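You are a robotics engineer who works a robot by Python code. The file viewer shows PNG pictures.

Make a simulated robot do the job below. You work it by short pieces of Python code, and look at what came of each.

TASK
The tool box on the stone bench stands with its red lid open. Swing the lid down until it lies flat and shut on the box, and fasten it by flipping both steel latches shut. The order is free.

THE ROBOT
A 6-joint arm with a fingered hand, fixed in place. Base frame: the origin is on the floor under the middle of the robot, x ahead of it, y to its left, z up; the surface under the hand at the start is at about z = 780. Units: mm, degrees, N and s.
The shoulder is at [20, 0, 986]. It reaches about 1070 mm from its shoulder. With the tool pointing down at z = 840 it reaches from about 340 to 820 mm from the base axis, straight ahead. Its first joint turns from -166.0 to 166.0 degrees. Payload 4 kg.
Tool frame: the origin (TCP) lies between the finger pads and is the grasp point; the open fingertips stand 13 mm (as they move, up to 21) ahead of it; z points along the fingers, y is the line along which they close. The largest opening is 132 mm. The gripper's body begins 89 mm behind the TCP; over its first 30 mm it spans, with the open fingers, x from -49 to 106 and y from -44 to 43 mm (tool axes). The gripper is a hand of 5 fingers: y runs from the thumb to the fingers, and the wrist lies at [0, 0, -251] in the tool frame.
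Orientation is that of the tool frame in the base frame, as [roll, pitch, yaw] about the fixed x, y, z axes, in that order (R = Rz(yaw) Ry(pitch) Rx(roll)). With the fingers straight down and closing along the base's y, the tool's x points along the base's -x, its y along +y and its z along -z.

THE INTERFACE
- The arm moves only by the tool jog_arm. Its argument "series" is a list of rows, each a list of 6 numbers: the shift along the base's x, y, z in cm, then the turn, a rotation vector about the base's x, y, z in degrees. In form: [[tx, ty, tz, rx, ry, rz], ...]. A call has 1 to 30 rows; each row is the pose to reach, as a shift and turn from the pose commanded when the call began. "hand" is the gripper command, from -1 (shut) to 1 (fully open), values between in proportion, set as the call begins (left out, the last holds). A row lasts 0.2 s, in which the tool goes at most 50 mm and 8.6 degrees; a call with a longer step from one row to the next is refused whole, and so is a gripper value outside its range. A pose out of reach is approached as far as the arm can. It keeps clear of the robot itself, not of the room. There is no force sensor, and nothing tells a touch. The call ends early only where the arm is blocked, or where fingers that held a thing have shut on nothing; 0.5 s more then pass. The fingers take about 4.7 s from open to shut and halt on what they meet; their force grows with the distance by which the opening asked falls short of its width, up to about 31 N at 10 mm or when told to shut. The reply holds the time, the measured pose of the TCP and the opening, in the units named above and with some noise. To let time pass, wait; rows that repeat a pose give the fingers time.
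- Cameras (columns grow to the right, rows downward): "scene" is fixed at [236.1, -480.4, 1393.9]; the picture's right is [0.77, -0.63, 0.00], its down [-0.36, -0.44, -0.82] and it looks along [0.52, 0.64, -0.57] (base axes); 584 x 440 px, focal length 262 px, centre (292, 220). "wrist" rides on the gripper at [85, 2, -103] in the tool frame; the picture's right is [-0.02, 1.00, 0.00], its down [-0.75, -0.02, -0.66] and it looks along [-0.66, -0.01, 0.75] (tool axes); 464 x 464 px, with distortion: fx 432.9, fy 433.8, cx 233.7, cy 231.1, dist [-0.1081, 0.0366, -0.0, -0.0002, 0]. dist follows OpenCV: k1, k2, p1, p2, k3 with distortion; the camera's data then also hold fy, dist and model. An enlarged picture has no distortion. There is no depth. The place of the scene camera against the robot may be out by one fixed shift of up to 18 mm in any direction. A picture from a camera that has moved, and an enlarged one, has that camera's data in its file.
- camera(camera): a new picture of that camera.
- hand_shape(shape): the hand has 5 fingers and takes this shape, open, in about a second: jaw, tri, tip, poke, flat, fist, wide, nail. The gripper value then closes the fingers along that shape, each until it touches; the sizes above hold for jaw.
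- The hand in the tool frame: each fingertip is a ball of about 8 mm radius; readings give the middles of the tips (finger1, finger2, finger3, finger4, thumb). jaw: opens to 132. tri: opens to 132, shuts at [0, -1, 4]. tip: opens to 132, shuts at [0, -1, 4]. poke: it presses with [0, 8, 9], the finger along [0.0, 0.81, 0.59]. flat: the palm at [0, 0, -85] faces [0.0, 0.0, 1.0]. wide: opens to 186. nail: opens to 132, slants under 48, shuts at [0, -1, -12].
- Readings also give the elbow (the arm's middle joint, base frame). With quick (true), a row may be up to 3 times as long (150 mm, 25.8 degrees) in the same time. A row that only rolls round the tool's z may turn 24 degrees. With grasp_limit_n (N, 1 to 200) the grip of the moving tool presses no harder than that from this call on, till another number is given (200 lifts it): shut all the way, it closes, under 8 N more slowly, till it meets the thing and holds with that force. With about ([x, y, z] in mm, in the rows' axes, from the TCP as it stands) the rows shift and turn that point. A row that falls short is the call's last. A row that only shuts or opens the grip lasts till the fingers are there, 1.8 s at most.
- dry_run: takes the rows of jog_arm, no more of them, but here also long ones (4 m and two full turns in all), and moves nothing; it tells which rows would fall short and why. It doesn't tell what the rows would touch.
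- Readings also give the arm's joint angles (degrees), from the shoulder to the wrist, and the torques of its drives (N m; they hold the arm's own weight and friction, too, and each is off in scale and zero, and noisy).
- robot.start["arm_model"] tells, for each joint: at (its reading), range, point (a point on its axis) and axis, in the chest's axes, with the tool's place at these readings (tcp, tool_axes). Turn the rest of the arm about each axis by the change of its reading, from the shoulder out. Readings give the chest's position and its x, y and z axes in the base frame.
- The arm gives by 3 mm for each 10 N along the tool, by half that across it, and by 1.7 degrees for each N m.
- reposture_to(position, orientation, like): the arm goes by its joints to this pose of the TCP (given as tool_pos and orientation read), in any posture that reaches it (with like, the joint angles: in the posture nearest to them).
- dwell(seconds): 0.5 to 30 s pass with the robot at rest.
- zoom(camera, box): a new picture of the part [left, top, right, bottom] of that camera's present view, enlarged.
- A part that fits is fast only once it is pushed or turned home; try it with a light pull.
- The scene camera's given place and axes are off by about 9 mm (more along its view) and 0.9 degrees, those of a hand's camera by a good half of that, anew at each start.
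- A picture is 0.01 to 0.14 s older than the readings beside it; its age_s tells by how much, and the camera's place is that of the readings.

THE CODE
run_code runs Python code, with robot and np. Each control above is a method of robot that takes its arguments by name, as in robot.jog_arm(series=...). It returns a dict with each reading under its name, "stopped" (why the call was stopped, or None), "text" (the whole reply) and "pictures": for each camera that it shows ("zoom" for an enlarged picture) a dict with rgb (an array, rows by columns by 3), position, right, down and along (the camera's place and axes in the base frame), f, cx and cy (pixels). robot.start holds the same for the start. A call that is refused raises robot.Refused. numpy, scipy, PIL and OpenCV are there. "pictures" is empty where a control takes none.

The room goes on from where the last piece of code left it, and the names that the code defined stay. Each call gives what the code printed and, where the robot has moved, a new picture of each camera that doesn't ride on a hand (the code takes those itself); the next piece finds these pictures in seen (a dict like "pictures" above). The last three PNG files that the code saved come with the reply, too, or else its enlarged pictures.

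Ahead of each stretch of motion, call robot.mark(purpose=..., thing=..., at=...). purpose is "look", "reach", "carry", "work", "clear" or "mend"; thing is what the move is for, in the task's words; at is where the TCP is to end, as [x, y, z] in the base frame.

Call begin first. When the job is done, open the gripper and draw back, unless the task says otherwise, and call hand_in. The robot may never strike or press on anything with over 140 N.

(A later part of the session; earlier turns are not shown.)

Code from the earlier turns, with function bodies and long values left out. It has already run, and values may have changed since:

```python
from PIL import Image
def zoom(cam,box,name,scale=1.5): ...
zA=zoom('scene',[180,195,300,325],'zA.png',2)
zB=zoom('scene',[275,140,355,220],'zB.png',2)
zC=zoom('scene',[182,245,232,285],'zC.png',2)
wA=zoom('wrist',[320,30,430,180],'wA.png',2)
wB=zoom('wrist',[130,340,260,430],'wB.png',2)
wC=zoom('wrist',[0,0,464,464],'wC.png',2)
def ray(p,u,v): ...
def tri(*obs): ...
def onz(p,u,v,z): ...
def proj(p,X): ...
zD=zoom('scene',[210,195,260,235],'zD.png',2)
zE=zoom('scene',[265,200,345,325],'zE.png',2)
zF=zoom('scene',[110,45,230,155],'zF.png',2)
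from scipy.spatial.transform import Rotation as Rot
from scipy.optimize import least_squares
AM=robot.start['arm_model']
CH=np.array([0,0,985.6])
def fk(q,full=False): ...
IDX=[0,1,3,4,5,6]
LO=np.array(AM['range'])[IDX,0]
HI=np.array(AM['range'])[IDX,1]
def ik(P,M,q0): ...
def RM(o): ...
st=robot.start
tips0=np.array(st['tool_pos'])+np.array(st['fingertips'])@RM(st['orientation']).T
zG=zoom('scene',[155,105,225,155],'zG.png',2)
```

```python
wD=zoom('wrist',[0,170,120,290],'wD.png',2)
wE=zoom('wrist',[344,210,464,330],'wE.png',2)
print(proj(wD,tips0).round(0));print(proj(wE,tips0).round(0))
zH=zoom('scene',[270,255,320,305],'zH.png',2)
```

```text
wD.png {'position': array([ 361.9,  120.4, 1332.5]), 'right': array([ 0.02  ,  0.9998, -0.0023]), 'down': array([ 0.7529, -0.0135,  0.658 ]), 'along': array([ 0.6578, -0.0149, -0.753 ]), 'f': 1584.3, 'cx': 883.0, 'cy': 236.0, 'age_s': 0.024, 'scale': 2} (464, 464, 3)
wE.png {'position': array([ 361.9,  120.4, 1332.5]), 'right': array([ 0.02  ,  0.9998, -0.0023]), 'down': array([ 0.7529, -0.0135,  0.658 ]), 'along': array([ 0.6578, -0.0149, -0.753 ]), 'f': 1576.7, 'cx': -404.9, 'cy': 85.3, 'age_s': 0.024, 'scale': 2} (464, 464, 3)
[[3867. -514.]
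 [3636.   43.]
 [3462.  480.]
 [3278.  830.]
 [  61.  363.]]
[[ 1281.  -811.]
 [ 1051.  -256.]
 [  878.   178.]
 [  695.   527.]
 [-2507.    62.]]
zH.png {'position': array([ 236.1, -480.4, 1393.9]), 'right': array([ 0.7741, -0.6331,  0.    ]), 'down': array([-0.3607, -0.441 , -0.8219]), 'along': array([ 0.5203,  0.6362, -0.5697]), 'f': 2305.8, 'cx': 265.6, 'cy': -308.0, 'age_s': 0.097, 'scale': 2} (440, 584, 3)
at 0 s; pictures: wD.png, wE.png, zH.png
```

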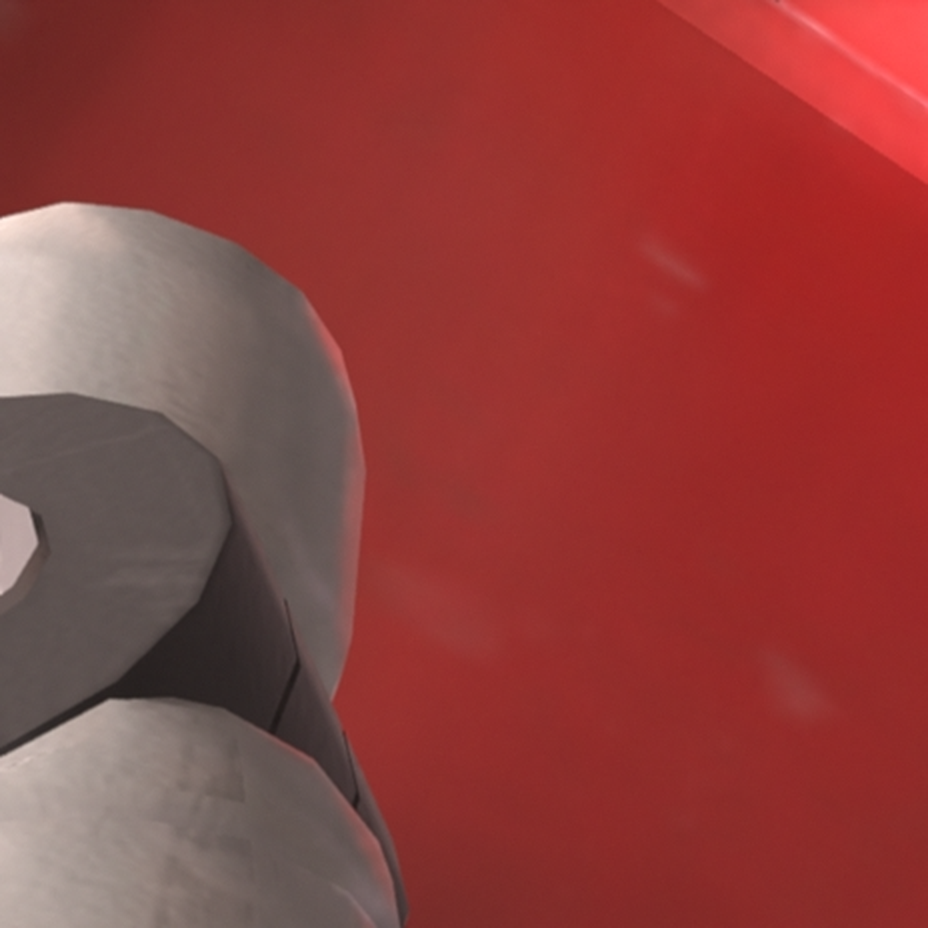

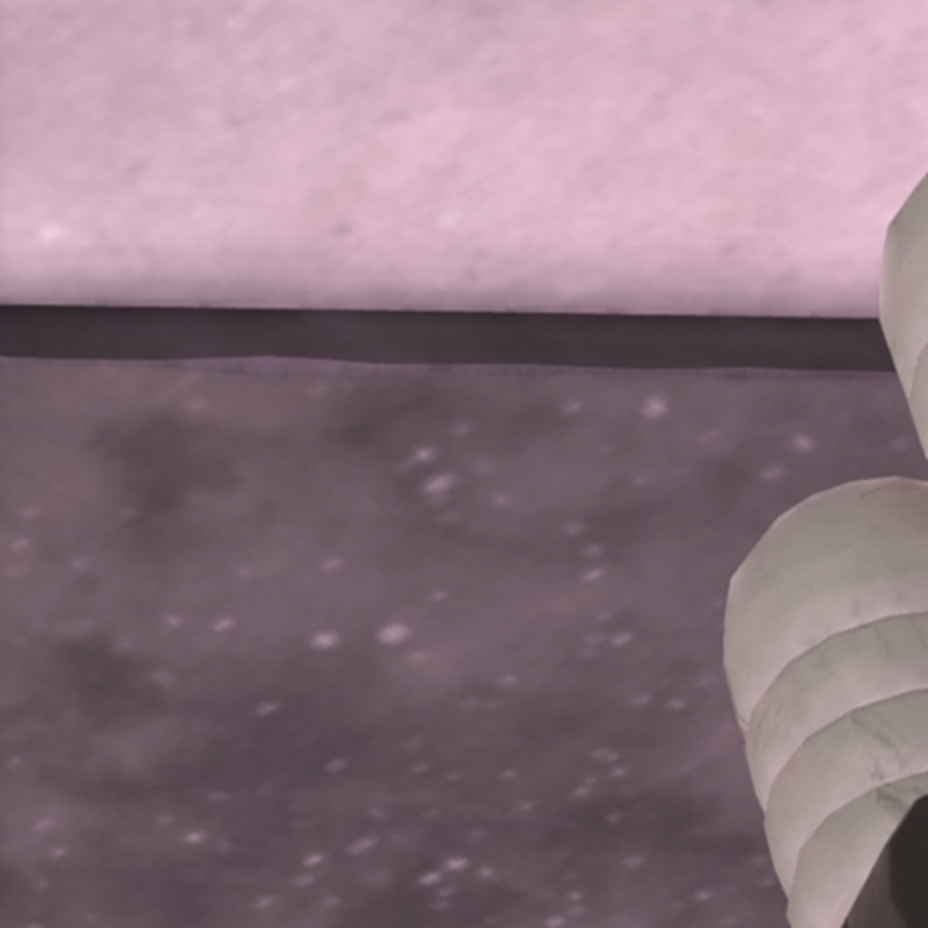

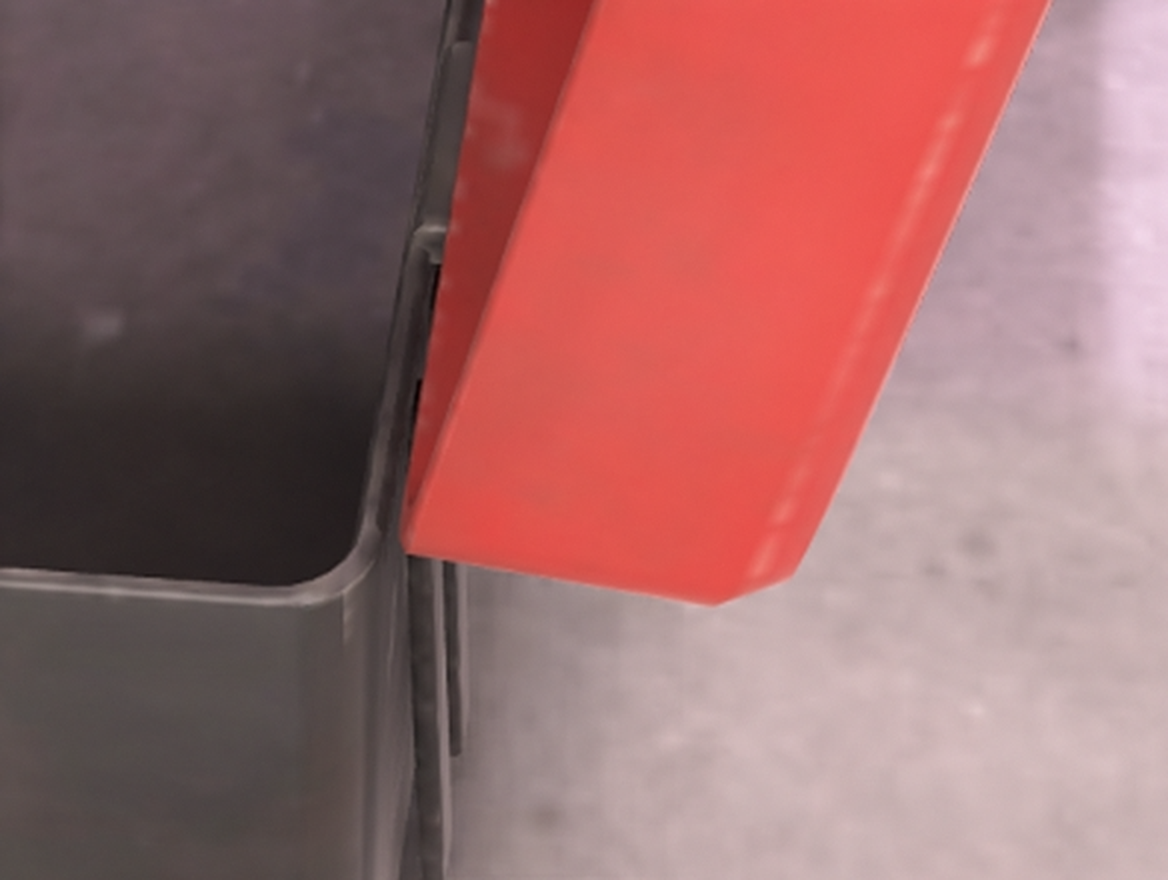

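```python
T0=RM(st['orientation'])
for p in (wA,wB,wC,wD,wE): p['T']=T0
def corr(p,P):
    q=dict(p)
    if 'T' in p:
        T=p['T'];dp=T@np.array([P['wx'],P['wy'],P['wz']]);dr=T@np.array([P['wa'],P['wb'],P['wc']])
    else:
        dp=np.array([P['sx'],P['sy'],P['sz']]);dr=np.array([P['sa'],P['sb'],P['sc']])
    R=Rot.from_rotvec(np.radians(dr)).as_matrix()
    q['position']=p['position']+dp
    for k in('right','down','along'): q[k]=R@p[k]
    return q
def B2W(P,u,n,z):
    c,s=np.cos(np.radians(P['psi'])),np.sin(np.radians(P['psi']))
    return np.array([P['ox']+c*u-s*n,P['oy']+s*u+c*n,P['oz']+z])
def L2B(P,u,n,z,ang):
    a=np.radians(ang);hn=-P['W']-P['hg'];r=n-hn;z=z-P['hz']
    return u,hn+r*np.cos(a)-z*np.sin(a),P['hz']+r*np.sin(a)+z*np.cos(a)
def L2W(P,u,n,z,ang=None): return B2W(P,*L2B(P,u,n,z,P['ang'] if ang is None else ang))
P0=dict(sx=0,sy=0,sz=0,sa=0,sb=0,sc=0,wx=0,wy=0,wz=0,wa=0,wb=0,wc=0,ox=490,oy=172,oz=880,psi=45,a=212,W=215,hg=4,hz=0,ang=104,
 lu=118,lw=18,hn=52,ht=-22,hbn=56,hb=-48,hn2=52,ht2=-22,hbn2=56,hb2=-48,pw=24,pn=2,pz=-3,kw=15,kn=18,kz=15,qw=20,qn=5,q0=-10,q1=22,fl=-100,fn=14,fz=-38,D=55)
PRI=dict(sx=(0,9),sy=(0,9),sz=(0,9),sa=(0,.6),sb=(0,.6),sc=(0,.6),wx=(0,4),wy=(0,4),wz=(0,4),wa=(0,.35),wb=(0,.35),wc=(0,.35),hg=(4,2),hz=(0,1.5),fz=(-38,8),qn=(4.5,1))
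OBS=[]  # (pic,u,v,fun,sigma)
def ob(p,u,v,f,s=2): OBS.append((p,u,v,f,s))
for i,uv in enumerate([(243,428),(405,397),(563,367),(712,340),(928,612)]): ob(zG,*uv,lambda P,i=i:tips0[i],6)
ob(wD,75,460,lambda P:tips0[4],30);ob(wE,900,637,lambda P:tips0[3],25);ob(wE,1078,290,lambda P:tips0[2],25)
for (a,b,f) in [((243,552),(530,170),lambda P:B2W(P,P['lu']-P['lw'],P['hn'],P['ht'])),
  ((310,434),(637,305),lambda P:B2W(P,P['lu']+P['lw'],P['hn'],P['ht'])),
  ((244,674),(516,103),lambda P:B2W(P,P['lu']-P['lw'],P['hbn'],P['hb'])),
  ((517,489),(294,395),lambda P:B2W(P,P['lu']-P['pw'],P['pn'],P['pz'])),
  ((597,333),(443,560),lambda P:B2W(P,P['lu']+P['pw'],P['pn'],P['pz']))]:
    ob(zD,*a,f,3);ob(wA,*b,f,3)
ob(zC,267,478,lambda P:B2W(P,-P['lu']-P['lw'],P['hn2'],P['ht2']),3)
ob(zC,374,293,lambda P:B2W(P,-P['lu']+P['lw'],P['hn2'],P['ht2']),3)
ob(zC,278,611,lambda P:B2W(P,-P['lu']-P['lw'],P['hbn2'],P['hb2']),3)
ob(zC,598,427,lambda P:B2W(P,-P['lu']-P['pw'],P['pn'],P['pz']),4)
ob(zC,720,181,lambda P:B2W(P,-P['lu']+P['pw'],P['pn'],P['pz']),4)
ob(wA,327,290,lambda P:B2W(P,P['lu']-P['lw'],P['fn'],P['fz']),3)
ob(wA,437,414,lambda P:B2W(P,P['lu']+P['lw'],P['fn'],P['fz']),3)
for (a,b,f) in [((631,181),(181,532),lambda P:L2W(P,P['lu']-P['kw'],P['kn'],P['kz'])),
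  ((632,144),(343,601),lambda P:L2W(P,P['lu']+P['kw'],P['kn'],P['kz'])),
  ((531,207),(270,408),lambda P:L2W(P,P['lu']-P['qw'],P['qn'],P['q0'])),
  ((535,154),(492,510),lambda P:L2W(P,P['lu']+P['qw'],P['qn'],P['q0'])),
  ((652,239),(143,440),lambda P:L2W(P,P['lu']-P['qw'],P['qn'],P['q1']))]:
    ob(zB,*a,f,2.5);ob(wB,*b,f,5)
ob(zB,612,614,lambda P:L2W(P,-P['lu']-P['kw'],P['kn'],P['kz']));ob(zB,615,545,lambda P:L2W(P,-P['lu']+P['kw'],P['kn'],P['kz']))
ob(zB,480,645,lambda P:L2W(P,-P['lu']-P['qw'],P['qn'],P['q0']),4);ob(zB,487,551,lambda P:L2W(P,-P['lu']+P['qw'],P['qn'],P['q0']),4);ob(zB,639,685,lambda P:L2W(P,-P['lu']-P['qw'],P['qn'],P['q1']),4)
for i,(a,b) in enumerate([((733,255),(632,271)),((675,254),(669,240)),((650,414),(520,123)),((771,531),(358,128)),((853,303),(522,306))]):
    P0[f'bu{i}']=0;P0[f'bn{i}']=-100
    f=lambda P,i=i:B2W(P,P[f'bu{i}'],P[f'bn{i}'],P['fl'])
    ob(zA,*a,f,2);ob(wC,*b,f,2)
LIN=[]
def ln(p,pts,f,s=2): LIN.append((p,pts,f,s))
front=lambda P:(B2W(P,-200,0,0),B2W(P,200,0,0));back=lambda P:(B2W(P,-200,-P['W'],0),B2W(P,200,-P['W'],0))
far=lambda P:(B2W(P,P['a'],0,0),B2W(P,P['a'],-200,0));near=lambda P:(B2W(P,-P['a'],0,0),B2W(P,-P['a'],-200,0))
ln(zC,[(460,748),(838,2)],front,5);ln(zD,[(340,878),(690,195)],front,4)
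ln(zD,[(830,139),(1160,150)],far,4);ln(zA,[(940,56)],far,2)
ln(wC,[(560,486),(770,336)],far,2);ln(wA,[(430,926),(570,824)],far,4)
ln(zA,[(350,602),(830,638)],near,2);ln(zH,[(10,586),(280,604)],near,5)
ln(wC,[(30,123),(100,176),(190,244),(410,411)],back,2)
ln(wA,[(560,728),(490,640)],front,6)
lidrimfront=lambda P:(L2W(P,-200,0,0),L2W(P,200,0,0));lidrimnear=lambda P:(L2W(P,-P['a'],0,0),L2W(P,-P['a'],-200,0));lidrimfar=lambda P:(L2W(P,P['a'],0,0),L2W(P,P['a'],-200,0))
ln(zB,[(563,270),(541,520),(517,820)],lidrimfront,3);ln(wB,[(10,278),(690,612)],lidrimfront,6)
ln(zH,[(597,3),(425,505)],lidrimnear,4);ln(zE,[(595,180)],lidrimnear,2)
ln(wB,[(908,10),(815,540)],lidrimfar,4);ln(wC,[(528,540)],lidrimfar,2)
lidtop=lambda P:(L2W(P,-200,-8,P['D']),L2W(P,200,-8,P['D']))
ln(zB,[(749,200),(778,870)],lidtop,3)
def solve(P0):
    K=list(P0)
    def res(x,verbose=False):
        P=dict(zip(K,x));r=[];C={}
        def cc(p):
            if id(p) not in C: C[id(p)]=corr(p,P)
            return C[id(p)]
        for p,u,v,f,s in OBS:
            e=(proj(cc(p),f(P))-[u,v])/s;r+=list(e)
            if verbose and abs(e).max()>1.8: print('pt',u,v,e.round(1))
        for p,pts,f,s in LIN:
            A,B=[proj(cc(p),X) for X in f(P)];d=(B-A)/np.linalg.norm(B-A)
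            for q in pts:
                e=((q[0]-A[0])*d[1]-(q[1]-A[1])*d[0])/s;r.append(e)
                if verbose and abs(e)>1.8: print('ln',q,round(e,1))
        for k,(m,s) in PRI.items(): r.append((P[k]-m)/s)
        for k in('hn','ht','hbn','hb'): r.append((P[k]-P[k+'2'])/1.0)
        r.append((P['oz']+P['fl']-783)/5)
        return np.array(r)
    S=least_squares(res,[P0[k] for k in K],loss='soft_l1');res(S.x,True)
    sd=np.sqrt(np.diag(np.linalg.pinv(S.jac.T@S.jac)))
    print(S.cost,len(S.fun));print(', '.join(f'{k}={v:.1f}({e:.1f})' for k,v,e in zip(K,S.x,sd) if k[0]!='b'))
    return dict(zip(K,S.x))
P=solve(P0)
```

```text
14.622448606998887 155
sx=1.4(3.4), sy=2.3(4.3), sz=2.5(2.0), sa=0.5(0.2), sb=0.4(0.2), sc=-0.0(0.2), wx=-1.2(1.1), wy=-4.1(1.3), wz=7.4(1.1), wa=0.5(0.2), wb=0.2(0.2), wc=-0.0(0.3), ox=480.2(1.4), oy=159.4(2.1), oz=898.9(2.8), psi=44.9(0.2), a=202.2(1.7), W=210.2(2.0), hg=3.5(0.9), hz=1.1(0.5), ang=104.6(0.3), lu=113.8(0.9), lw=16.8(0.3), hn=51.6(0.6), ht=-17.3(0.8), hbn=55.8(0.7), hb=-41.4(0.9), hn2=51.3(0.7), ht2=-17.1(0.8), hbn2=55.6(0.7), hb2=-41.3(1.0), pw=22.3(0.3), pn=2.8(0.5), pz=1.3(0.6), kw=14.1(0.4), kn=16.1(0.7), kz=12.1(0.5), qw=19.1(0.5), qn=4.4(0.7), q0=-11.4(0.6), q1=21.3(0.7), fl=-119.5(1.6), fn=14.5(0.6), fz=-33.5(1.3), D=53.3(0.7)
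at 0 s; pictures: none, as the robot has not moved
```

```python
def axes(P):
    c,s=np.cos(np.radians(P['psi'])),np.sin(np.radians(P['psi']))
    return np.array([c,s,0]),np.array([-s,c,0]),np.array([0,0,1.])
U,N,Z=axes(P)
def W2B(P,X):
    U,N,Z=axes(P);d=np.array(X)-[P['ox'],P['oy'],P['oz']];return np.stack([d@U,d@N,d@Z],-1)
def HO(phi,az=0,lean=0):
    f=np.radians(phi);z=-(np.cos(f)*N+np.sin(f)*Z);y=-np.sin(f)*N+np.cos(f)*Z
    M=np.stack([np.cross(y,z),y,z],1)
    return Rot.from_euler('z',az,degrees=True).as_matrix()@M@Rot.from_euler('y',lean,degrees=True).as_matrix()
np.set_printoptions(suppress=True,precision=1,linewidth=170)
for name,phif in [('radial',lambda a:a),('lag',lambda a:15+a*(85-15)/104.6)]:
  for uu in (0,):
    print(name,uu)
    q=np.array([-40,10,0,120,60,0,0.])
    for a in [0,10,20,30,45,60,75,90,104.6]:
        X=L2W(P,uu,-12,27,a);q,e=ik(X,HO(phif(a)),q);print(a,X,q,round(e,1),fk(q,True)[2][3])
for uu in (-114,114):
  for phi in (10,20,30):
    for az in (0,20):
      q=np.array([-40,10,0,120,60,0,0.])
      for n,z in [(80,-62),(28,3)]:
        M=HO(phi,az);X=B2W(P,uu,n,z)-M@[0,-76,3];q,e=ik(X,M,q);print(uu,phi,az,n,X,q,round(e,1))
```

```text
radial 0
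0 [488.6 150.9 925.9] [-59.6  52.5   0.  128.3  84.   13.5  92.2] 23.6 [ 214.9  332.6 1230.2]
10 [494.  145.5 960.5] [-57.9  44.7   0.  126.7  81.8  14.2  83.6] 0.0 [ 205.2  295.5 1280.3]
20 [503.5 136.  993.3] [-54.4  33.8   0.  125.   74.1  15.5  72.7] 0.0 [ 187.   233.  1340.9]
30 [ 516.9  122.6 1023.2] [-48.9  25.    0.  120.9  66.2  19.3  61.1] 0.0 [ 170.3  172.5 1380.7]
45 [ 543.3   96.1 1060.9] [-37.7  17.2   0.  111.3  54.   29.9  45.5] 0.0 [ 156.9  106.  1408.1]
60 [ 575.7   63.6 1087.6] [-24.7  16.4   0.   98.6  41.9  45.4  34.4] 0.0 [ 171.6   69.6 1410.6]
75 [ 611.8   27.3 1101.4] [-12.   21.5   0.   83.3  29.5  63.9  29.2] 0.0 [ 219.8   42.4 1393.9]
90 [ 649.3  -10.3 1101.6] [ 0.9 31.2  0.  65.4 -0.  83.4 44.2] 0.0 [ 289.9   -4.4 1353.8]
104.6 [ 684.6  -45.7 1088.5] [  4.2  50.1   0.   32.4  27.7 110.8  13.9] 0.0 [ 393.7  -27.1 1246.4]
lag 0
0 [488.6 150.9 925.9] [-58.1  45.4   0.  126.9  76.4  14.7  85.8] 0.0 [ 206.2  299.1 1275.9]
10 [494.  145.5 960.5] [-55.7  36.5   0.  126.   71.8  16.   77.2] 0.0 [ 190.9  250.2 1327.1]
20 [503.5 136.  993.3] [-51.9  28.8   0.  123.5  67.   18.5  67.8] 0.0 [ 176.7  200.1 1364.8]
30 [ 516.9  122.6 1023.2] [-47.   22.6   0.  119.5  62.   22.1  58.4] 0.0 [ 164.8  155.3 1389.7]
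45 [ 543.3   96.1 1060.9] [-37.7  17.2   0.  111.3  53.9  30.   45.4] 0.0 [ 156.8  105.7 1408.1]
60 [ 575.7   63.6 1087.6] [-27.1  16.3   0.  101.1  45.6  40.4  35.1] 0.0 [ 168.1   75.9 1410.7]
75 [ 611.8   27.3 1101.4] [-16.7  19.6   0.   89.2  37.7  52.7  27.9] 0.0 [ 202.2   54.8 1400.6]
90 [ 649.3  -10.3 1101.6] [-7.6 26.2  0.  75.6 30.2 66.2 23.7] 0.0 [ 254.8   31.2 1375.9]
104.6 [ 684.6  -45.7 1088.5] [-0.  35.2  0.  60.5 21.1 80.1 24.2] 0.0 [ 315.3    0.  1333.7]
-114 10 0 80 [350.2 128.4 912.2] [-76.3  48.4   0.  145.8  70.7  27.1 111.7] 0.0
-114 10 0 28 [386.9  91.5 977.2] [-68.2  38.4   0.  147.   76.6  22.7 100.1] 5.4
-114 10 20 80 [352.2 131.3 912.2] [-78.8  50.4   0.  147.   73.2  19.1 110.5] 51.3
-114 10 20 28 [388.9  94.4 977.2] [-68.6  35.6   0.  147.   76.4  14.   93.7] 60.5
-114 20 0 80 [359.3 119.2 909.3] [-72.1  40.2   0.  147.   64.8  22.5 107.1] 0.0
-114 20 0 28 [396.   82.4 974.3] [-63.9  29.8   0.  147.   69.9  19.2  93.6] 1.3
-114 20 20 80 [363.9 125.8 909.3] [-73.2  39.7   0.  147.   66.4  14.3  99.7] 50.0
-114 20 20 28 [400.6  89.  974.3] [-62.9  24.7   0.  147.   67.2   9.6  81.8] 48.9
-114 30 0 80 [367.9 110.5 904.2] [-66.2  32.6   0.  147.   58.3  18.7 100.7] 0.6
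-114 30 0 28 [404.6  73.7 969.2] [-57.8  22.2   0.  145.3  62.1  17.3  85.4] 0.0
-114 30 20 80 [375.  120.6 904.2] [-65.9  30.2   0.  147.   57.8   9.9  88.3] 42.8
-114 30 20 28 [411.7  83.8 969.2] [-55.4  16.5   0.  147.   56.9   6.1  71.1] 32.1
114 10 0 80 [511.7 289.3 912.2] [-64.1  55.3   0.  101.9  84.   20.6  70.6] 15.6
114 10 0 28 [548.4 252.5 977.2] [-58.8  48.1   0.  103.1  84.   16.3  63.8] 15.0
114 10 20 80 [513.7 292.2 912.2] [-65.8  52.2   0.  117.9  80.3   2.5  80.5] 0.0
114 10 20 28 [550.4 255.4 977.2] [-59.7  43.7   0.  119.5  78.9  -2.   72.5] 0.0
114 20 0 80 [520.8 280.1 909.3] [-61.7  52.    0.  100.6  78.8  23.5  67.9] 0.0
114 20 0 28 [557.5 243.3 974.3] [-56.5  45.3   0.  100.6  79.1  20.4  59.9] 0.0
114 20 20 80 [525.5 286.7 909.3] [-62.4  45.8   0.  117.8  70.1   3.3  73.7] 0.0
114 20 20 28 [562.2 249.9 974.3] [-56.2  37.8   0.  117.7  68.3   0.7  64. ] 0.0
114 30 0 80 [529.5 271.5 904.2] [-58.2  46.6   0.  102.3  68.9  25.4  67.3] 0.0
114 30 0 28 [566.2 234.6 969.2] [-52.9  40.5   0.  100.7  69.9  24.1  57.7] 0.0
114 30 20 80 [536.5 281.5 904.2] [-58.   40.6   0.  116.5  59.8   5.7  66.7] 0.0
114 30 20 28 [573.2 244.7 969.2] [-51.8  33.3   0.  114.9  57.9   5.6  56.2] 0.0
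at 0 s; pictures: none, as the robot has not moved
```

```python
CMD=[np.array([446.6,120.2,1229.4]),RM([180,0,180])]
def rows_of(poses):
    return [list(map(float,np.r_[(X-CMD[0])/10,np.degrees(Rot.from_matrix(M@CMD[1].T).as_rotvec())])) for X,M in poses]
def steps(poses):
    L=[tuple(CMD)]+list(poses)
    return max(np.linalg.norm(a[0]-b[0]) for a,b in zip(L,L[1:])),max(np.degrees(Rot.from_matrix(a[1]@b[1].T).magnitude()) for a,b in zip(L,L[1:]))
def ease(n,k=3,k2=None):
    k2=k if k2 is None else k2
    v=np.array([min(1,(i+1)/(k+1),(n-i)/(k2+1)) for i in range(n)]);return np.cumsum(v)/v.sum()
def slerp(A,B,s): return Rot.from_rotvec(Rot.from_matrix(B@A.T).as_rotvec()*s).as_matrix()@A
LAST=[st]
def go(poses,**kw):
    r=robot.jog_arm(series=rows_of(poses),**kw);LAST[0]=r
    X,M=poses[-1];e=np.array(r['tool_pos'])-X;er=np.degrees(Rot.from_matrix(RM(r['orientation'])@M.T).as_rotvec())
    print(r['text']);print('stopped',r['stopped'],'err',e,er)
    if r['stopped'] is None: CMD[:]=[X,M]
    else: CMD[:]=[np.array(r['tool_pos']),RM(r['orientation'])]
    return r
def chk(poses,q=None,every=1):
    q=np.array(LAST[0]['joint angles']) if q is None else q
    for i,(X,M) in enumerate(poses):
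        q,e=ik(X,M,q)
        if i%every==0 or i==len(poses)-1 or e>.5: print(i,X,q,round(e,1))
    return q
Mg=HO(85);Xg=L2W(P,0,-20,65)-Mg@[0,39.5,10]
Xp=Xg-Mg[:,2]*62-N*8
print(Xg,Xp)
qp,e=ik(Xp,Mg,np.array([0,35,0,60,21,80,24.]));print(qp,e)
poses=[]
for s in ease(21,3):
    X=CMD[0]+(Xp-CMD[0])*np.array([1-(1-s)**1.4]*2+[s**1.6])
    tilt=Rot.from_rotvec(U*np.radians(-5)*s).as_matrix()
    poses.append((X,tilt@slerp(CMD[1],HO(90),s)))
print(steps(poses),np.abs(poses[-1][1]-Mg).max());chk(poses)
print(robot.dry_run(series=rows_of(poses))['text'])
```

```text
[ 680.6  -41.8 1077.8] [ 682.5  -43.6 1139.6]
[-0.7 34.9  0.  53.3 31.  86.1 14.7] 9.952923658776719
(np.float64(21.412284317513368), np.float64(7.510992104534392)) 1.1102230246251565e-16
0 [ 451.2  117.  1229.3] [-14.7   6.3   0.   82.5  -2.9  91.1 -70.5] 0.0
1 [ 460.2  110.7 1228.8] [-12.7   7.3   0.   81.3  -8.   91.3 -63.6] 0.0
2 [ 473.6  101.4 1227.7] [-10.3   8.8   0.   79.5 -13.8  91.4 -54.7] 0.0
3 [ 491.1   89.3 1225.6] [ -7.7  11.    0.   77.1 -19.3  91.7 -44.3] 0.0
4 [ 508.2   77.4 1222.9] [ -5.6  13.1   0.   74.6 -23.2  91.9 -35. ] 0.0
5 [ 524.8   65.9 1219.6] [ -3.8  15.2   0.   72.1 -26.   92.1 -26.5] 0.0
6 [ 540.9   54.7 1215.9] [ -2.2  17.2   0.   69.6 -28.   92.4 -18.5] 0.0
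7 [ 556.5   43.9 1211.8] [ -0.9  19.3   0.   67.2 -29.6  92.6 -10.8] 0.0
8 [ 571.6   33.4 1207.3] [  0.3  21.3   0.   64.7 -30.7  92.9  -3.3] 0.0
9 [ 586.1   23.3 1202.4] [  1.4  23.3   0.   62.3 -31.7  93.1   4. ] 0.0
10 [ 600.    13.7 1197.1] [  2.3  25.3   0.   60.  -32.4  93.3  11.3] 0.0
11 [ 613.2    4.5 1191.5] [  3.2  27.2   0.   57.6 -33.1  93.6  18.6] 0.0
12 [ 625.8   -4.3 1185.6] [  3.9  29.1   0.   55.3 -33.8  93.8  26. ] 0.0
13 [ 637.6  -12.5 1179.3] [  4.6  31.    0.   53.1 -34.5  94.   33.6] 0.0
14 [ 648.6  -20.1 1172.7] [  5.3  32.7   0.   51.  -35.4  94.1  41.3] 0.0
15 [ 658.6  -27.1 1165.9] [  5.9  34.4   0.   49.  -36.6  94.3  49.4] 0.0
16 [ 667.6  -33.3 1158.7] [  6.5  36.1   0.   47.2 -38.3  94.3  57.9] 0.0
17 [ 675.2  -38.6 1151.3] [  7.1  37.6   0.   45.5 -40.5  94.3  67.2] 0.0
18 [ 679.7  -41.7 1145.5] [  7.5  38.6   0.   44.4 -42.9  94.3  74.7] 0.0
19 [ 681.9  -43.2 1141.6] [  7.7  39.3   0.   43.8 -45.   94.2  80.3] 0.0
20 [ 682.5  -43.6 1139.6] [  7.9  39.6   0.   43.6 -46.4  94.2  83.4] 0.0
every row is in reach
fingertips at the last pose, as now bent (base frame): [[760.0, -72.0, 1141.0], [744.0, -88.0, 1141.0], [727.0, -105.0, 1141.0], [710.0, -121.0, 1141.0], [629.0, 9.0, 1130.0]]
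at 0 s; pictures: scene
```

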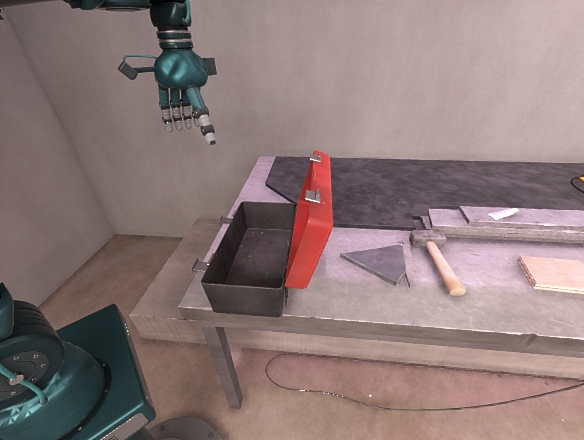

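```python
def jac(q):
    p0,m0=fk(q);J=[]
    for i in IDX:
        d=np.array(q,float);d[i]+=.01;p,m=fk(d)
        J.append(np.r_[(p-p0)/300,Rot.from_matrix(m@m0.T).as_rotvec()]/np.radians(.01))
    J=np.array(J).T;return round(float(np.linalg.svd(J)[1][-1]*np.sign(np.linalg.det(J))),3)
q0=np.array(st['joint angles']);print(jac(q0))
for phi in (70,75,80):
  for lean in (-6,0,6):
    Mg=HO(phi,0,lean);Xg=L2W(P,0,-20,65)-Mg@[0,39.5,10]
    Xp=Xg+Z*62-N*5
    qp,e=ik(Xp,Mg,np.array([-10,25,0,80,31,60,24.]));qg,e2=ik(Xg,Mg,qp)
    print(phi,lean,Xp,qp,round(e,1),jac(qp),qg,jac(qg))
```

```text
0.015
70 -6 [ 684.7  -44.4 1129.2] [-10.8  40.3   0.   46.7  78.2  69.6 -22. ] 4.4 0.0 [-9.1 33.6  0.  70.1 45.3 61.7 12.3] -0.176
70 0 [ 683.9  -45.1 1129.2] [-6.8 30.   0.  65.8 41.5 66.  11.2] 0.0 -0.144 [-5.8 28.9  0.  77.8 29.1 57.  24.1] -0.272
70 6 [ 683.2  -45.8 1129.2] [-2.7 25.2  0.  73.9 22.  61.  25.6] 0.0 -0.252 [-2.4 25.6  0.  83.3 16.9 51.7 31.4] -0.351
75 -6 [ 684.5  -44.2 1132.7] [ -8.9  38.4   0.   49.7  70.9  73.6 -16.9] 15.4 0.0 [-7.8 36.1  0.  63.9 48.6 69.   6.5] -0.107
75 0 [ 683.8  -44.9 1132.8] [-5.8 33.3  0.  58.1 47.1 74.1  4. ] 0.0 -0.061 [-3.9 30.4  0.  73.3 26.4 63.9 24.1] -0.229
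75 6 [ 683.1  -45.7 1132.7] [-0.6 27.1  0.  69.1 17.4 68.1 27.9] 0.0 -0.207 [-0.3 27.   0.  79.1 12.1 58.4 33.4] -0.326
80 -6 [ 684.6  -44.3 1136.3] [-6.4 36.6  0.  52.4 60.4 78.1 -9. ] 25.2 0.0 [ -7.4  41.3   0.   52.6  64.4  77.2 -11. ] 0.0
80 0 [ 683.9  -45.  1136.3] [-4.4 35.8  0.  52.4 50.7 80.8 -1.4] 5.5 0.0 [-2.  32.3  0.  68.6 22.8 70.9 25. ] -0.179
80 6 [ 683.1  -45.8 1136.3] [ 1.8 29.2  0.  64.2  9.4 75.1 33.4] 0.0 -0.158 [ 2.  28.8  0.  74.7  5.6 65.  37.2] -0.29
at 0 s; pictures: none, as the robot has not moved
```

```python
Mg=HO(76,0,1);Xg=L2W(P,0,-20,66)-Mg@[0,39.5,10]
Mp=HO(75,0,5);Xp=Xg+Z*58+N*6
qp,e=ik(Xp,Mp,np.array([-10,25,0,80,31,60,24.]));print(qp,e,W2B(P,Xg),W2B(P,Xp))
qs,e=ik(CMD[0],CMD[1],q0);print(qs,e)
poses=[]
for s in ease(21,3):
    X,M=fk(qs+(qp-qs)*s)
    poses.append((X,M))
print(steps(poses))
tips=np.array(st['fingertips']);q=qs
for X,M in poses:
    q,e=ik(X,M,q);T=W2B(P,X+tips@M.T);print(X,q,round(e,1),jac(q),T[0],T[3],T[4])
print('lid rim',L2B(P,0,0,0,P['ang']),'lid top',L2B(P,0,0,45,P['ang']))
print(robot.dry_run(series=rows_of(poses))['text'])
```

```text
[-2.1 26.7  0.  70.3 20.1 67.8 26.8] 3.0704794893846027e-13 [  -0.2 -284.4  172.3] [  -0.2 -278.4  230.3]
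[-15.8   5.9   0.   83.1   0.1  91.1 -74.4] 1.4319180380200788e-13
(np.float64(17.512191862290944), np.float64(7.541584416384413))
[ 450.3  119.3 1228.3] [-15.6   6.2   0.   82.9   0.4  90.7 -72.9] 0.0 0.01 [-20.   68.9 324.1] [ 28.   17.2 324.6] [-104.5  -59.4  326.4]
[ 457.6  117.3 1226. ] [-15.2   6.7   0.   82.5   0.9  90.1 -70.1] 0.0 0.003 [-11.2  60.2 321.8] [ 33.3   5.6 322.7] [-103.9  -62.2  323.9]
[ 468.5  114.1 1222.5] [-14.6   7.6   0.   82.    1.8  89.1 -65.9] 0.0 -0.008 [  1.4  46.5 318.4] [ 40.3 -12.3 320. ] [-102.9  -66.3  320. ]
[ 483.   109.3 1217.7] [-13.9   8.8   0.   81.3   2.9  87.8 -60.3] 0.0 -0.023 [ 17.1  26.8 313.8] [ 48.  -36.5 316.3] [-101.   -71.4  314.5]
[ 497.3  103.9 1212.8] [-13.1   9.9   0.   80.6   4.   86.5 -54.7] 0.0 -0.038 [ 31.5   5.6 309.4] [ 53.9 -61.1 312.5] [-98.4 -76.3 308.8]
[ 511.6   97.9 1207.7] [-12.3  11.1   0.   79.9   5.1  85.3 -49.1] 0.0 -0.053 [ 44.3 -16.8 305. ] [ 57.8 -85.9 308.8] [-95.1 -81.2 302.8]
[ 525.6   91.3 1202.6] [-11.6  12.2   0.   79.2   6.2  84.  -43.4] 0.0 -0.067 [ 55.5 -40.4 300.7] [  59.7 -110.6  304.9] [-91.1 -86.1 296.5]
[ 539.5   84.1 1197.3] [-10.8  13.4   0.   78.4   7.3  82.7 -37.8] 0.0 -0.081 [ 64.9 -64.9 296.5] [  59.9 -135.1  301. ] [-86.3 -91.2 290. ]
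[ 553.2   76.3 1191.9] [-10.1  14.5   0.   77.7   8.4  81.4 -32.2] 0.0 -0.095 [ 72.4 -90.2 292.3] [  58.2 -159.1  297. ] [-80.8 -96.6 283.3]
[ 566.6   67.9 1186.4] [ -9.3  15.7   0.   77.    9.6  80.1 -26.6] 0.0 -0.108 [  77.9 -116.   288.2] [  54.9 -182.5  292.8] [ -74.7 -102.6  276.4]
[ 579.7   59.  1180.8] [ -8.5  16.9   0.   76.3  10.7  78.8 -20.9] 0.0 -0.121 [  81.5 -142.2  284.1] [  50.  -205.1  288.4] [ -67.8 -109.2  269.4]
[ 592.5   49.5 1175.1] [ -7.8  18.    0.   75.6  11.8  77.5 -15.3] 0.0 -0.134 [  83.  -168.5  280. ] [  43.6 -226.8  283.9] [ -60.5 -116.6  262.3]
[ 605.    39.5 1169.3] [-7.  19.2  0.  74.9 12.9 76.2 -9.7] 0.0 -0.146 [  82.6 -194.7  275.9] [  35.9 -247.4  279.1] [ -52.7 -124.9  255. ]
[ 617.1   28.9 1163.3] [-6.2 20.3  0.  74.2 14.  74.9 -4.1] 0.0 -0.157 [  80.1 -220.6  271.7] [  27.  -266.9  274.1] [ -44.6 -134.2  247.7]
[ 628.9   17.9 1157.3] [-5.5 21.5  0.  73.5 15.1 73.7  1.5] 0.0 -0.168 [  75.8 -246.1  267.6] [  17.1 -285.2  268.9] [ -36.2 -144.6  240.4]
[ 640.3    6.3 1151.2] [-4.7 22.6  0.  72.8 16.2 72.4  7.2] 0.0 -0.177 [  69.6 -270.9  263.3] [   6.5 -302.2  263.3] [ -27.8 -156.1  233.1]
[ 651.2   -5.8 1145. ] [-4.  23.8  0.  72.  17.3 71.1 12.8] 0.0 -0.186 [  61.8 -294.9  258.9] [  -4.9 -317.9  257.5] [ -19.5 -168.9  225.8]
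[ 661.7  -18.3 1138.8] [-3.2 25.   0.  71.3 18.5 69.8 18.4] 0.0 -0.194 [  52.3 -317.9  254.4] [ -16.6 -332.2  251.4] [ -11.5 -182.8  218.6]
[ 669.3  -28.  1134. ] [-2.6 25.8  0.  70.8 19.3 68.8 22.6] 0.0 -0.199 [  44.3 -334.4  251. ] [ -25.7 -342.1  246.5] [  -5.7 -194.1  213.2]
[ 674.2  -34.6 1130.8] [-2.3 26.4  0.  70.4 19.9 68.2 25.4] 0.0 -0.202 [  38.5 -345.   248.6] [ -31.8 -348.3  243.2] [  -2.  -202.   209.7]
[ 676.6  -38.  1129.2] [-2.1 26.7  0.  70.3 20.1 67.8 26.8] 0.0 -0.204 [  35.4 -350.2  247.4] [ -34.8 -351.3  241.5] [  -0.2 -206.1  207.9]
lid rim (0, np.float64(-266.3262955772868), np.float64(208.1332001609263)) lid top (0, np.float64(-309.88309000922), np.float64(196.82808367261353))
every row is in reach
fingertips at the last pose, as now bent (base frame): [[753.0, -65.0, 1147.0], [737.0, -81.0, 1145.0], [720.0, -98.0, 1143.0], [704.0, -115.0, 1141.0], [626.0, 13.0, 1107.0]]
at 0 s; pictures: scene
```

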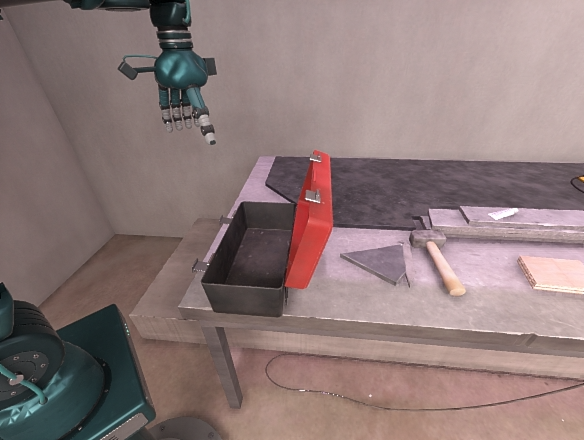

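```python
robot.mark(purpose='reach',thing='red lid of the tool box',at=[float(v) for v in Xg])
r1=go(poses,hand=0.45)
def tipsW(r): return np.array(r['tool_pos'])+np.array(r['fingertips'])@RM(r['orientation']).T
def zoom(cam,box,name,scale=2):
    r=robot.zoom(camera=cam,box=[int(v) for v in box]);z=r['pictures']['zoom']
    im=Image.fromarray(z['rgb'])
    z['big']=np.array(im.resize((int(im.width*scale),int(im.height*scale)),Image.LANCZOS))
    if name: Image.fromarray(z['big']).save(name)
    z['scale']=scale
    if cam=='wrist': z['T']=CMD[1].copy()
    return z
tips1=tipsW(r1)
z1=zoom('scene',[255,85,375,215],'z1.png')
z1b=zoom('scene',[280,135,350,190],'z1b.png')
w1=zoom('wrist',[0,0,464,464],'w1.png')
print(proj(corr(z1b,P),tips1));print(proj(corr(w1,P),tips1))
print([proj(corr(w1,P),L2W(P,-P['lu']+s*P['kw'],P['kn'],P['kz'])) for s in(-1,1)])
```

```text
time_s: 4.8
tool_pos: [678.0, -38.3, 1129.8]
orientation: [165.1, -4.6, 46.3]
finger_gap: 95.6
shape: jaw
fingertips: [[35.1, 55.8, 6.1], [12.3, 56.0, 5.9], [-12.0, 55.9, 6.7], [-35.3, 55.6, 5.9], [-0.3, -57.1, 3.1]]
joint angles: [-2.1, 26.9, 0.0, 69.7, 20.7, 68.3, 26.1]
joint torques: [-0.3, -25.7, 0.63, -10.04, 0.03, -0.57, 0.13]
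elbow: [260.9, 8.5, 1373.8]
joints allow a turn about the tool's z of: [140.0, -200.0]
chest position: [0.4, 0.3, 985.3]
chest axes: [[1.0, 0.0, 0.0], [0.0, 1.0, 0.0], [0.0, 0.0, 1.0]]
stopped None err [ 1.4 -0.3  0.6] [-0.1  0.3  0.1]
[[ 976.3  371. ]
 [ 986.7  434.6]
 [ 997.4  512.5]
 [1005.2  582.7]
 [ 286.   607.1]]
[[927.2 223.2]
 [875.7 368. ]
 [829.1 484.2]
 [795.1 578.7]
 [142.6 451. ]]
[array([493.5, 838.9]), array([494.2, 775.2])]
at 5 s; pictures: scene, z1.png, z1b.png, w1.png
```

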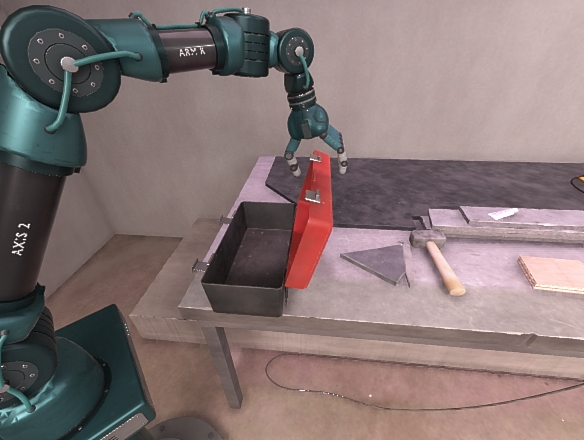

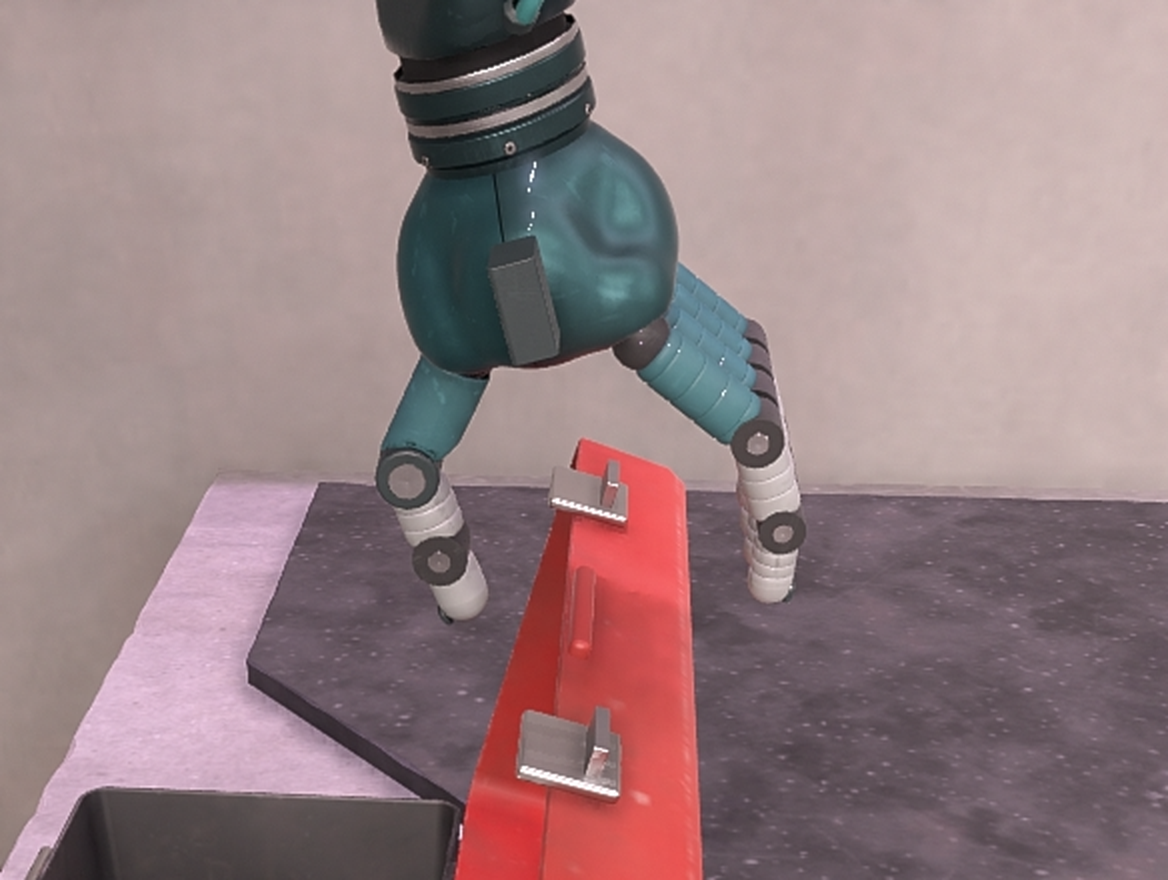

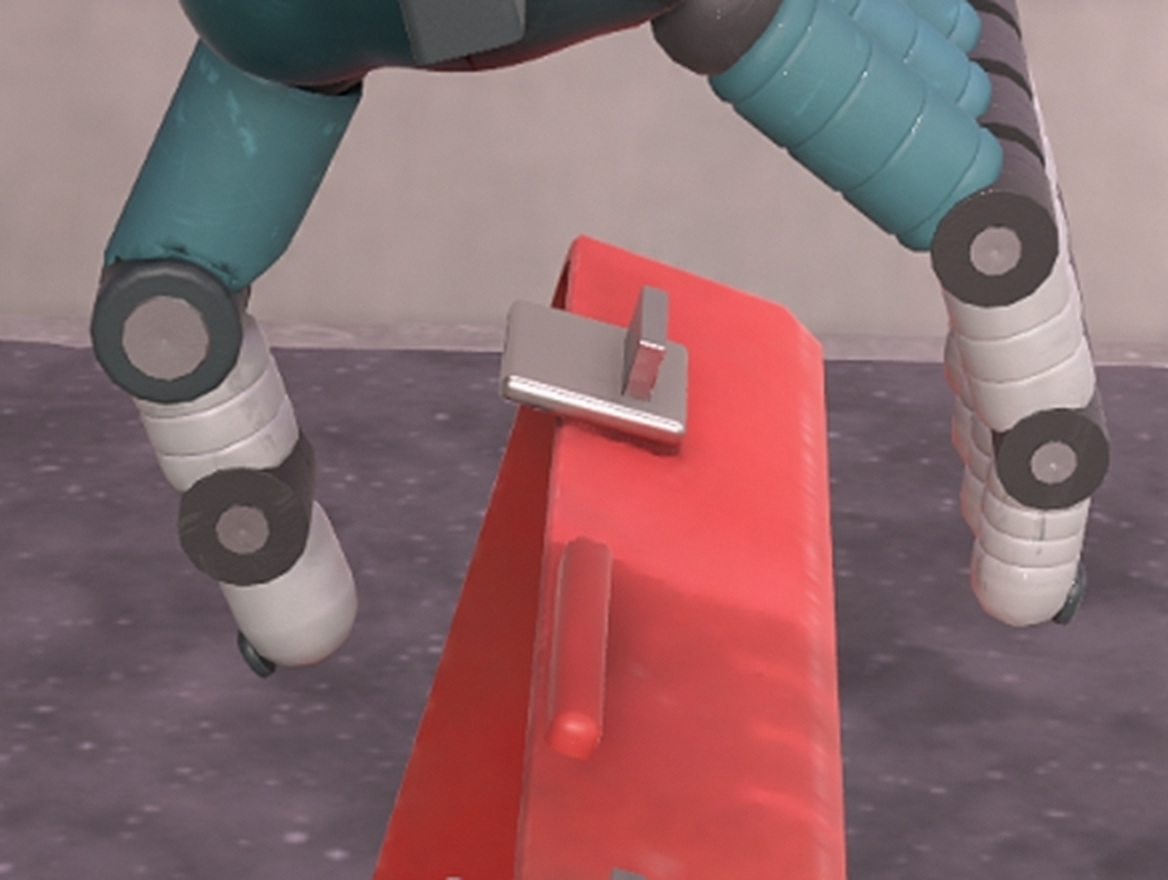

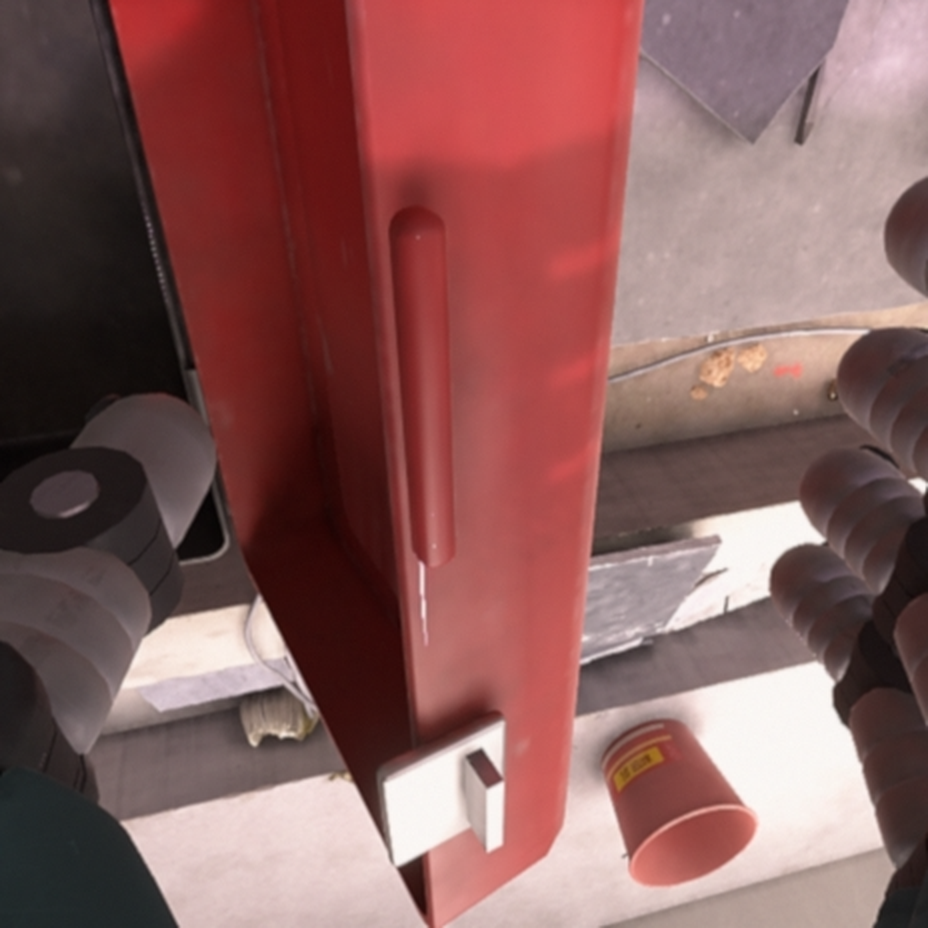

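```python
ob(z1b,1026,572,lambda P:tips1[3],6);ob(z1b,296,605,lambda P:tips1[4],6)
for i,uv in enumerate([(943,234),(885,372),(842,487),(805,579),(152,456)]): ob(w1,*uv,lambda P,i=i:tips1[i],6)
ob(w1,495,849,lambda P:L2W(P,-P['lu']-P['kw'],P['kn'],P['kz']),2.5);ob(w1,495,786,lambda P:L2W(P,-P['lu']+P['kw'],P['kn'],P['kz']),2.5)
ob(w1,395,864,lambda P:L2W(P,-P['lu']-P['qw'],P['qn'],P['q0']),3);ob(w1,385,779,lambda P:L2W(P,-P['lu']+P['qw'],P['qn'],P['q0']),3);ob(w1,502,722,lambda P:L2W(P,-P['lu']+P['qw'],P['qn'],P['q1']),3)
P.update(ru=35,rn=3,rz=7)
ob(w1,417,234,lambda P:L2W(P,P['ru'],P['rn'],P['rz']),3);ob(w1,435,546,lambda P:L2W(P,-P['ru'],P['rn'],P['rz']),3)
ob(z1b,587,561,lambda P:L2W(P,P['ru'],P['rn'],P['rz']),4);ob(z1b,576,733,lambda P:L2W(P,-P['ru'],P['rn'],P['rz']),4)
ln(w1,[(643,10),(601,450),(566,800)],lidtop,3)
P=solve(P);U,N,Z=axes(P)
# hand side profile in the tool frame
def onplane(p,u,v,X0,nrm):
    o,d=ray(corr(p,P),u,v);return o+d*((X0-o)@nrm)/(d@nrm)
X1=np.array(r1['tool_pos']);M1=RM(r1['orientation'])
for nm,uv,x in [('th tip',(296,605),0),('th j2',(241,528),-12),('th j1',(165,338),-14),('nail',(266,674),0),('f tip',(1026,572),-35),('f j2',(1052,461),-45),('f j1',(995,251),-46)]:
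    print(nm,(onplane(z1b,*uv,X1+M1[:,0]*x,M1[:,0])-X1)@M1)
```

```text
pt 75 460 [2.  0.1]
21.47928039687296 190
sx=2.6(2.4), sy=4.8(1.4), sz=0.8(1.2), sa=0.6(0.1), sb=0.5(0.1), sc=-0.0(0.2), wx=-1.1(0.5), wy=-5.8(0.7), wz=7.8(0.6), wa=0.4(0.1), wb=0.2(0.1), wc=-0.0(0.1), ox=478.7(0.9), oy=157.9(0.8), oz=901.6(1.1), psi=44.9(0.2), a=200.8(0.7), W=208.4(1.2), hg=3.7(0.9), hz=1.0(0.4), ang=104.6(0.2), lu=113.0(0.4), lw=16.7(0.2), hn=51.1(0.5), ht=-16.9(0.6), hbn=55.4(0.6), hb=-40.8(0.7), hn2=50.8(0.5), ht2=-16.6(0.7), hbn2=55.1(0.6), hb2=-40.6(0.8), pw=22.1(0.3), pn=2.7(0.5), pz=1.5(0.5), kw=14.0(0.4), kn=15.7(0.7), kz=12.1(0.5), qw=19.0(0.4), qn=4.2(0.7), q0=-11.2(0.5), q1=21.1(0.6), fl=-118.7(1.2), fn=14.4(0.6), fz=-33.0(1.2), D=53.3(0.7), ru=32.0(0.5), rn=1.6(0.9), rz=6.1(0.6)
th tip [ -0.  -56.9   3. ]
th j2 [-12.  -59.2 -18.2]
th j1 [-14.  -61.3 -52.4]
nail [ -0. -65.  14.]
f tip [-35.   57.    4.9]
f j2 [-45.   63.5 -17.3]
f j1 [-46.   60.9 -51.2]
at 5 s; pictures: none, as the robot has not moved
```

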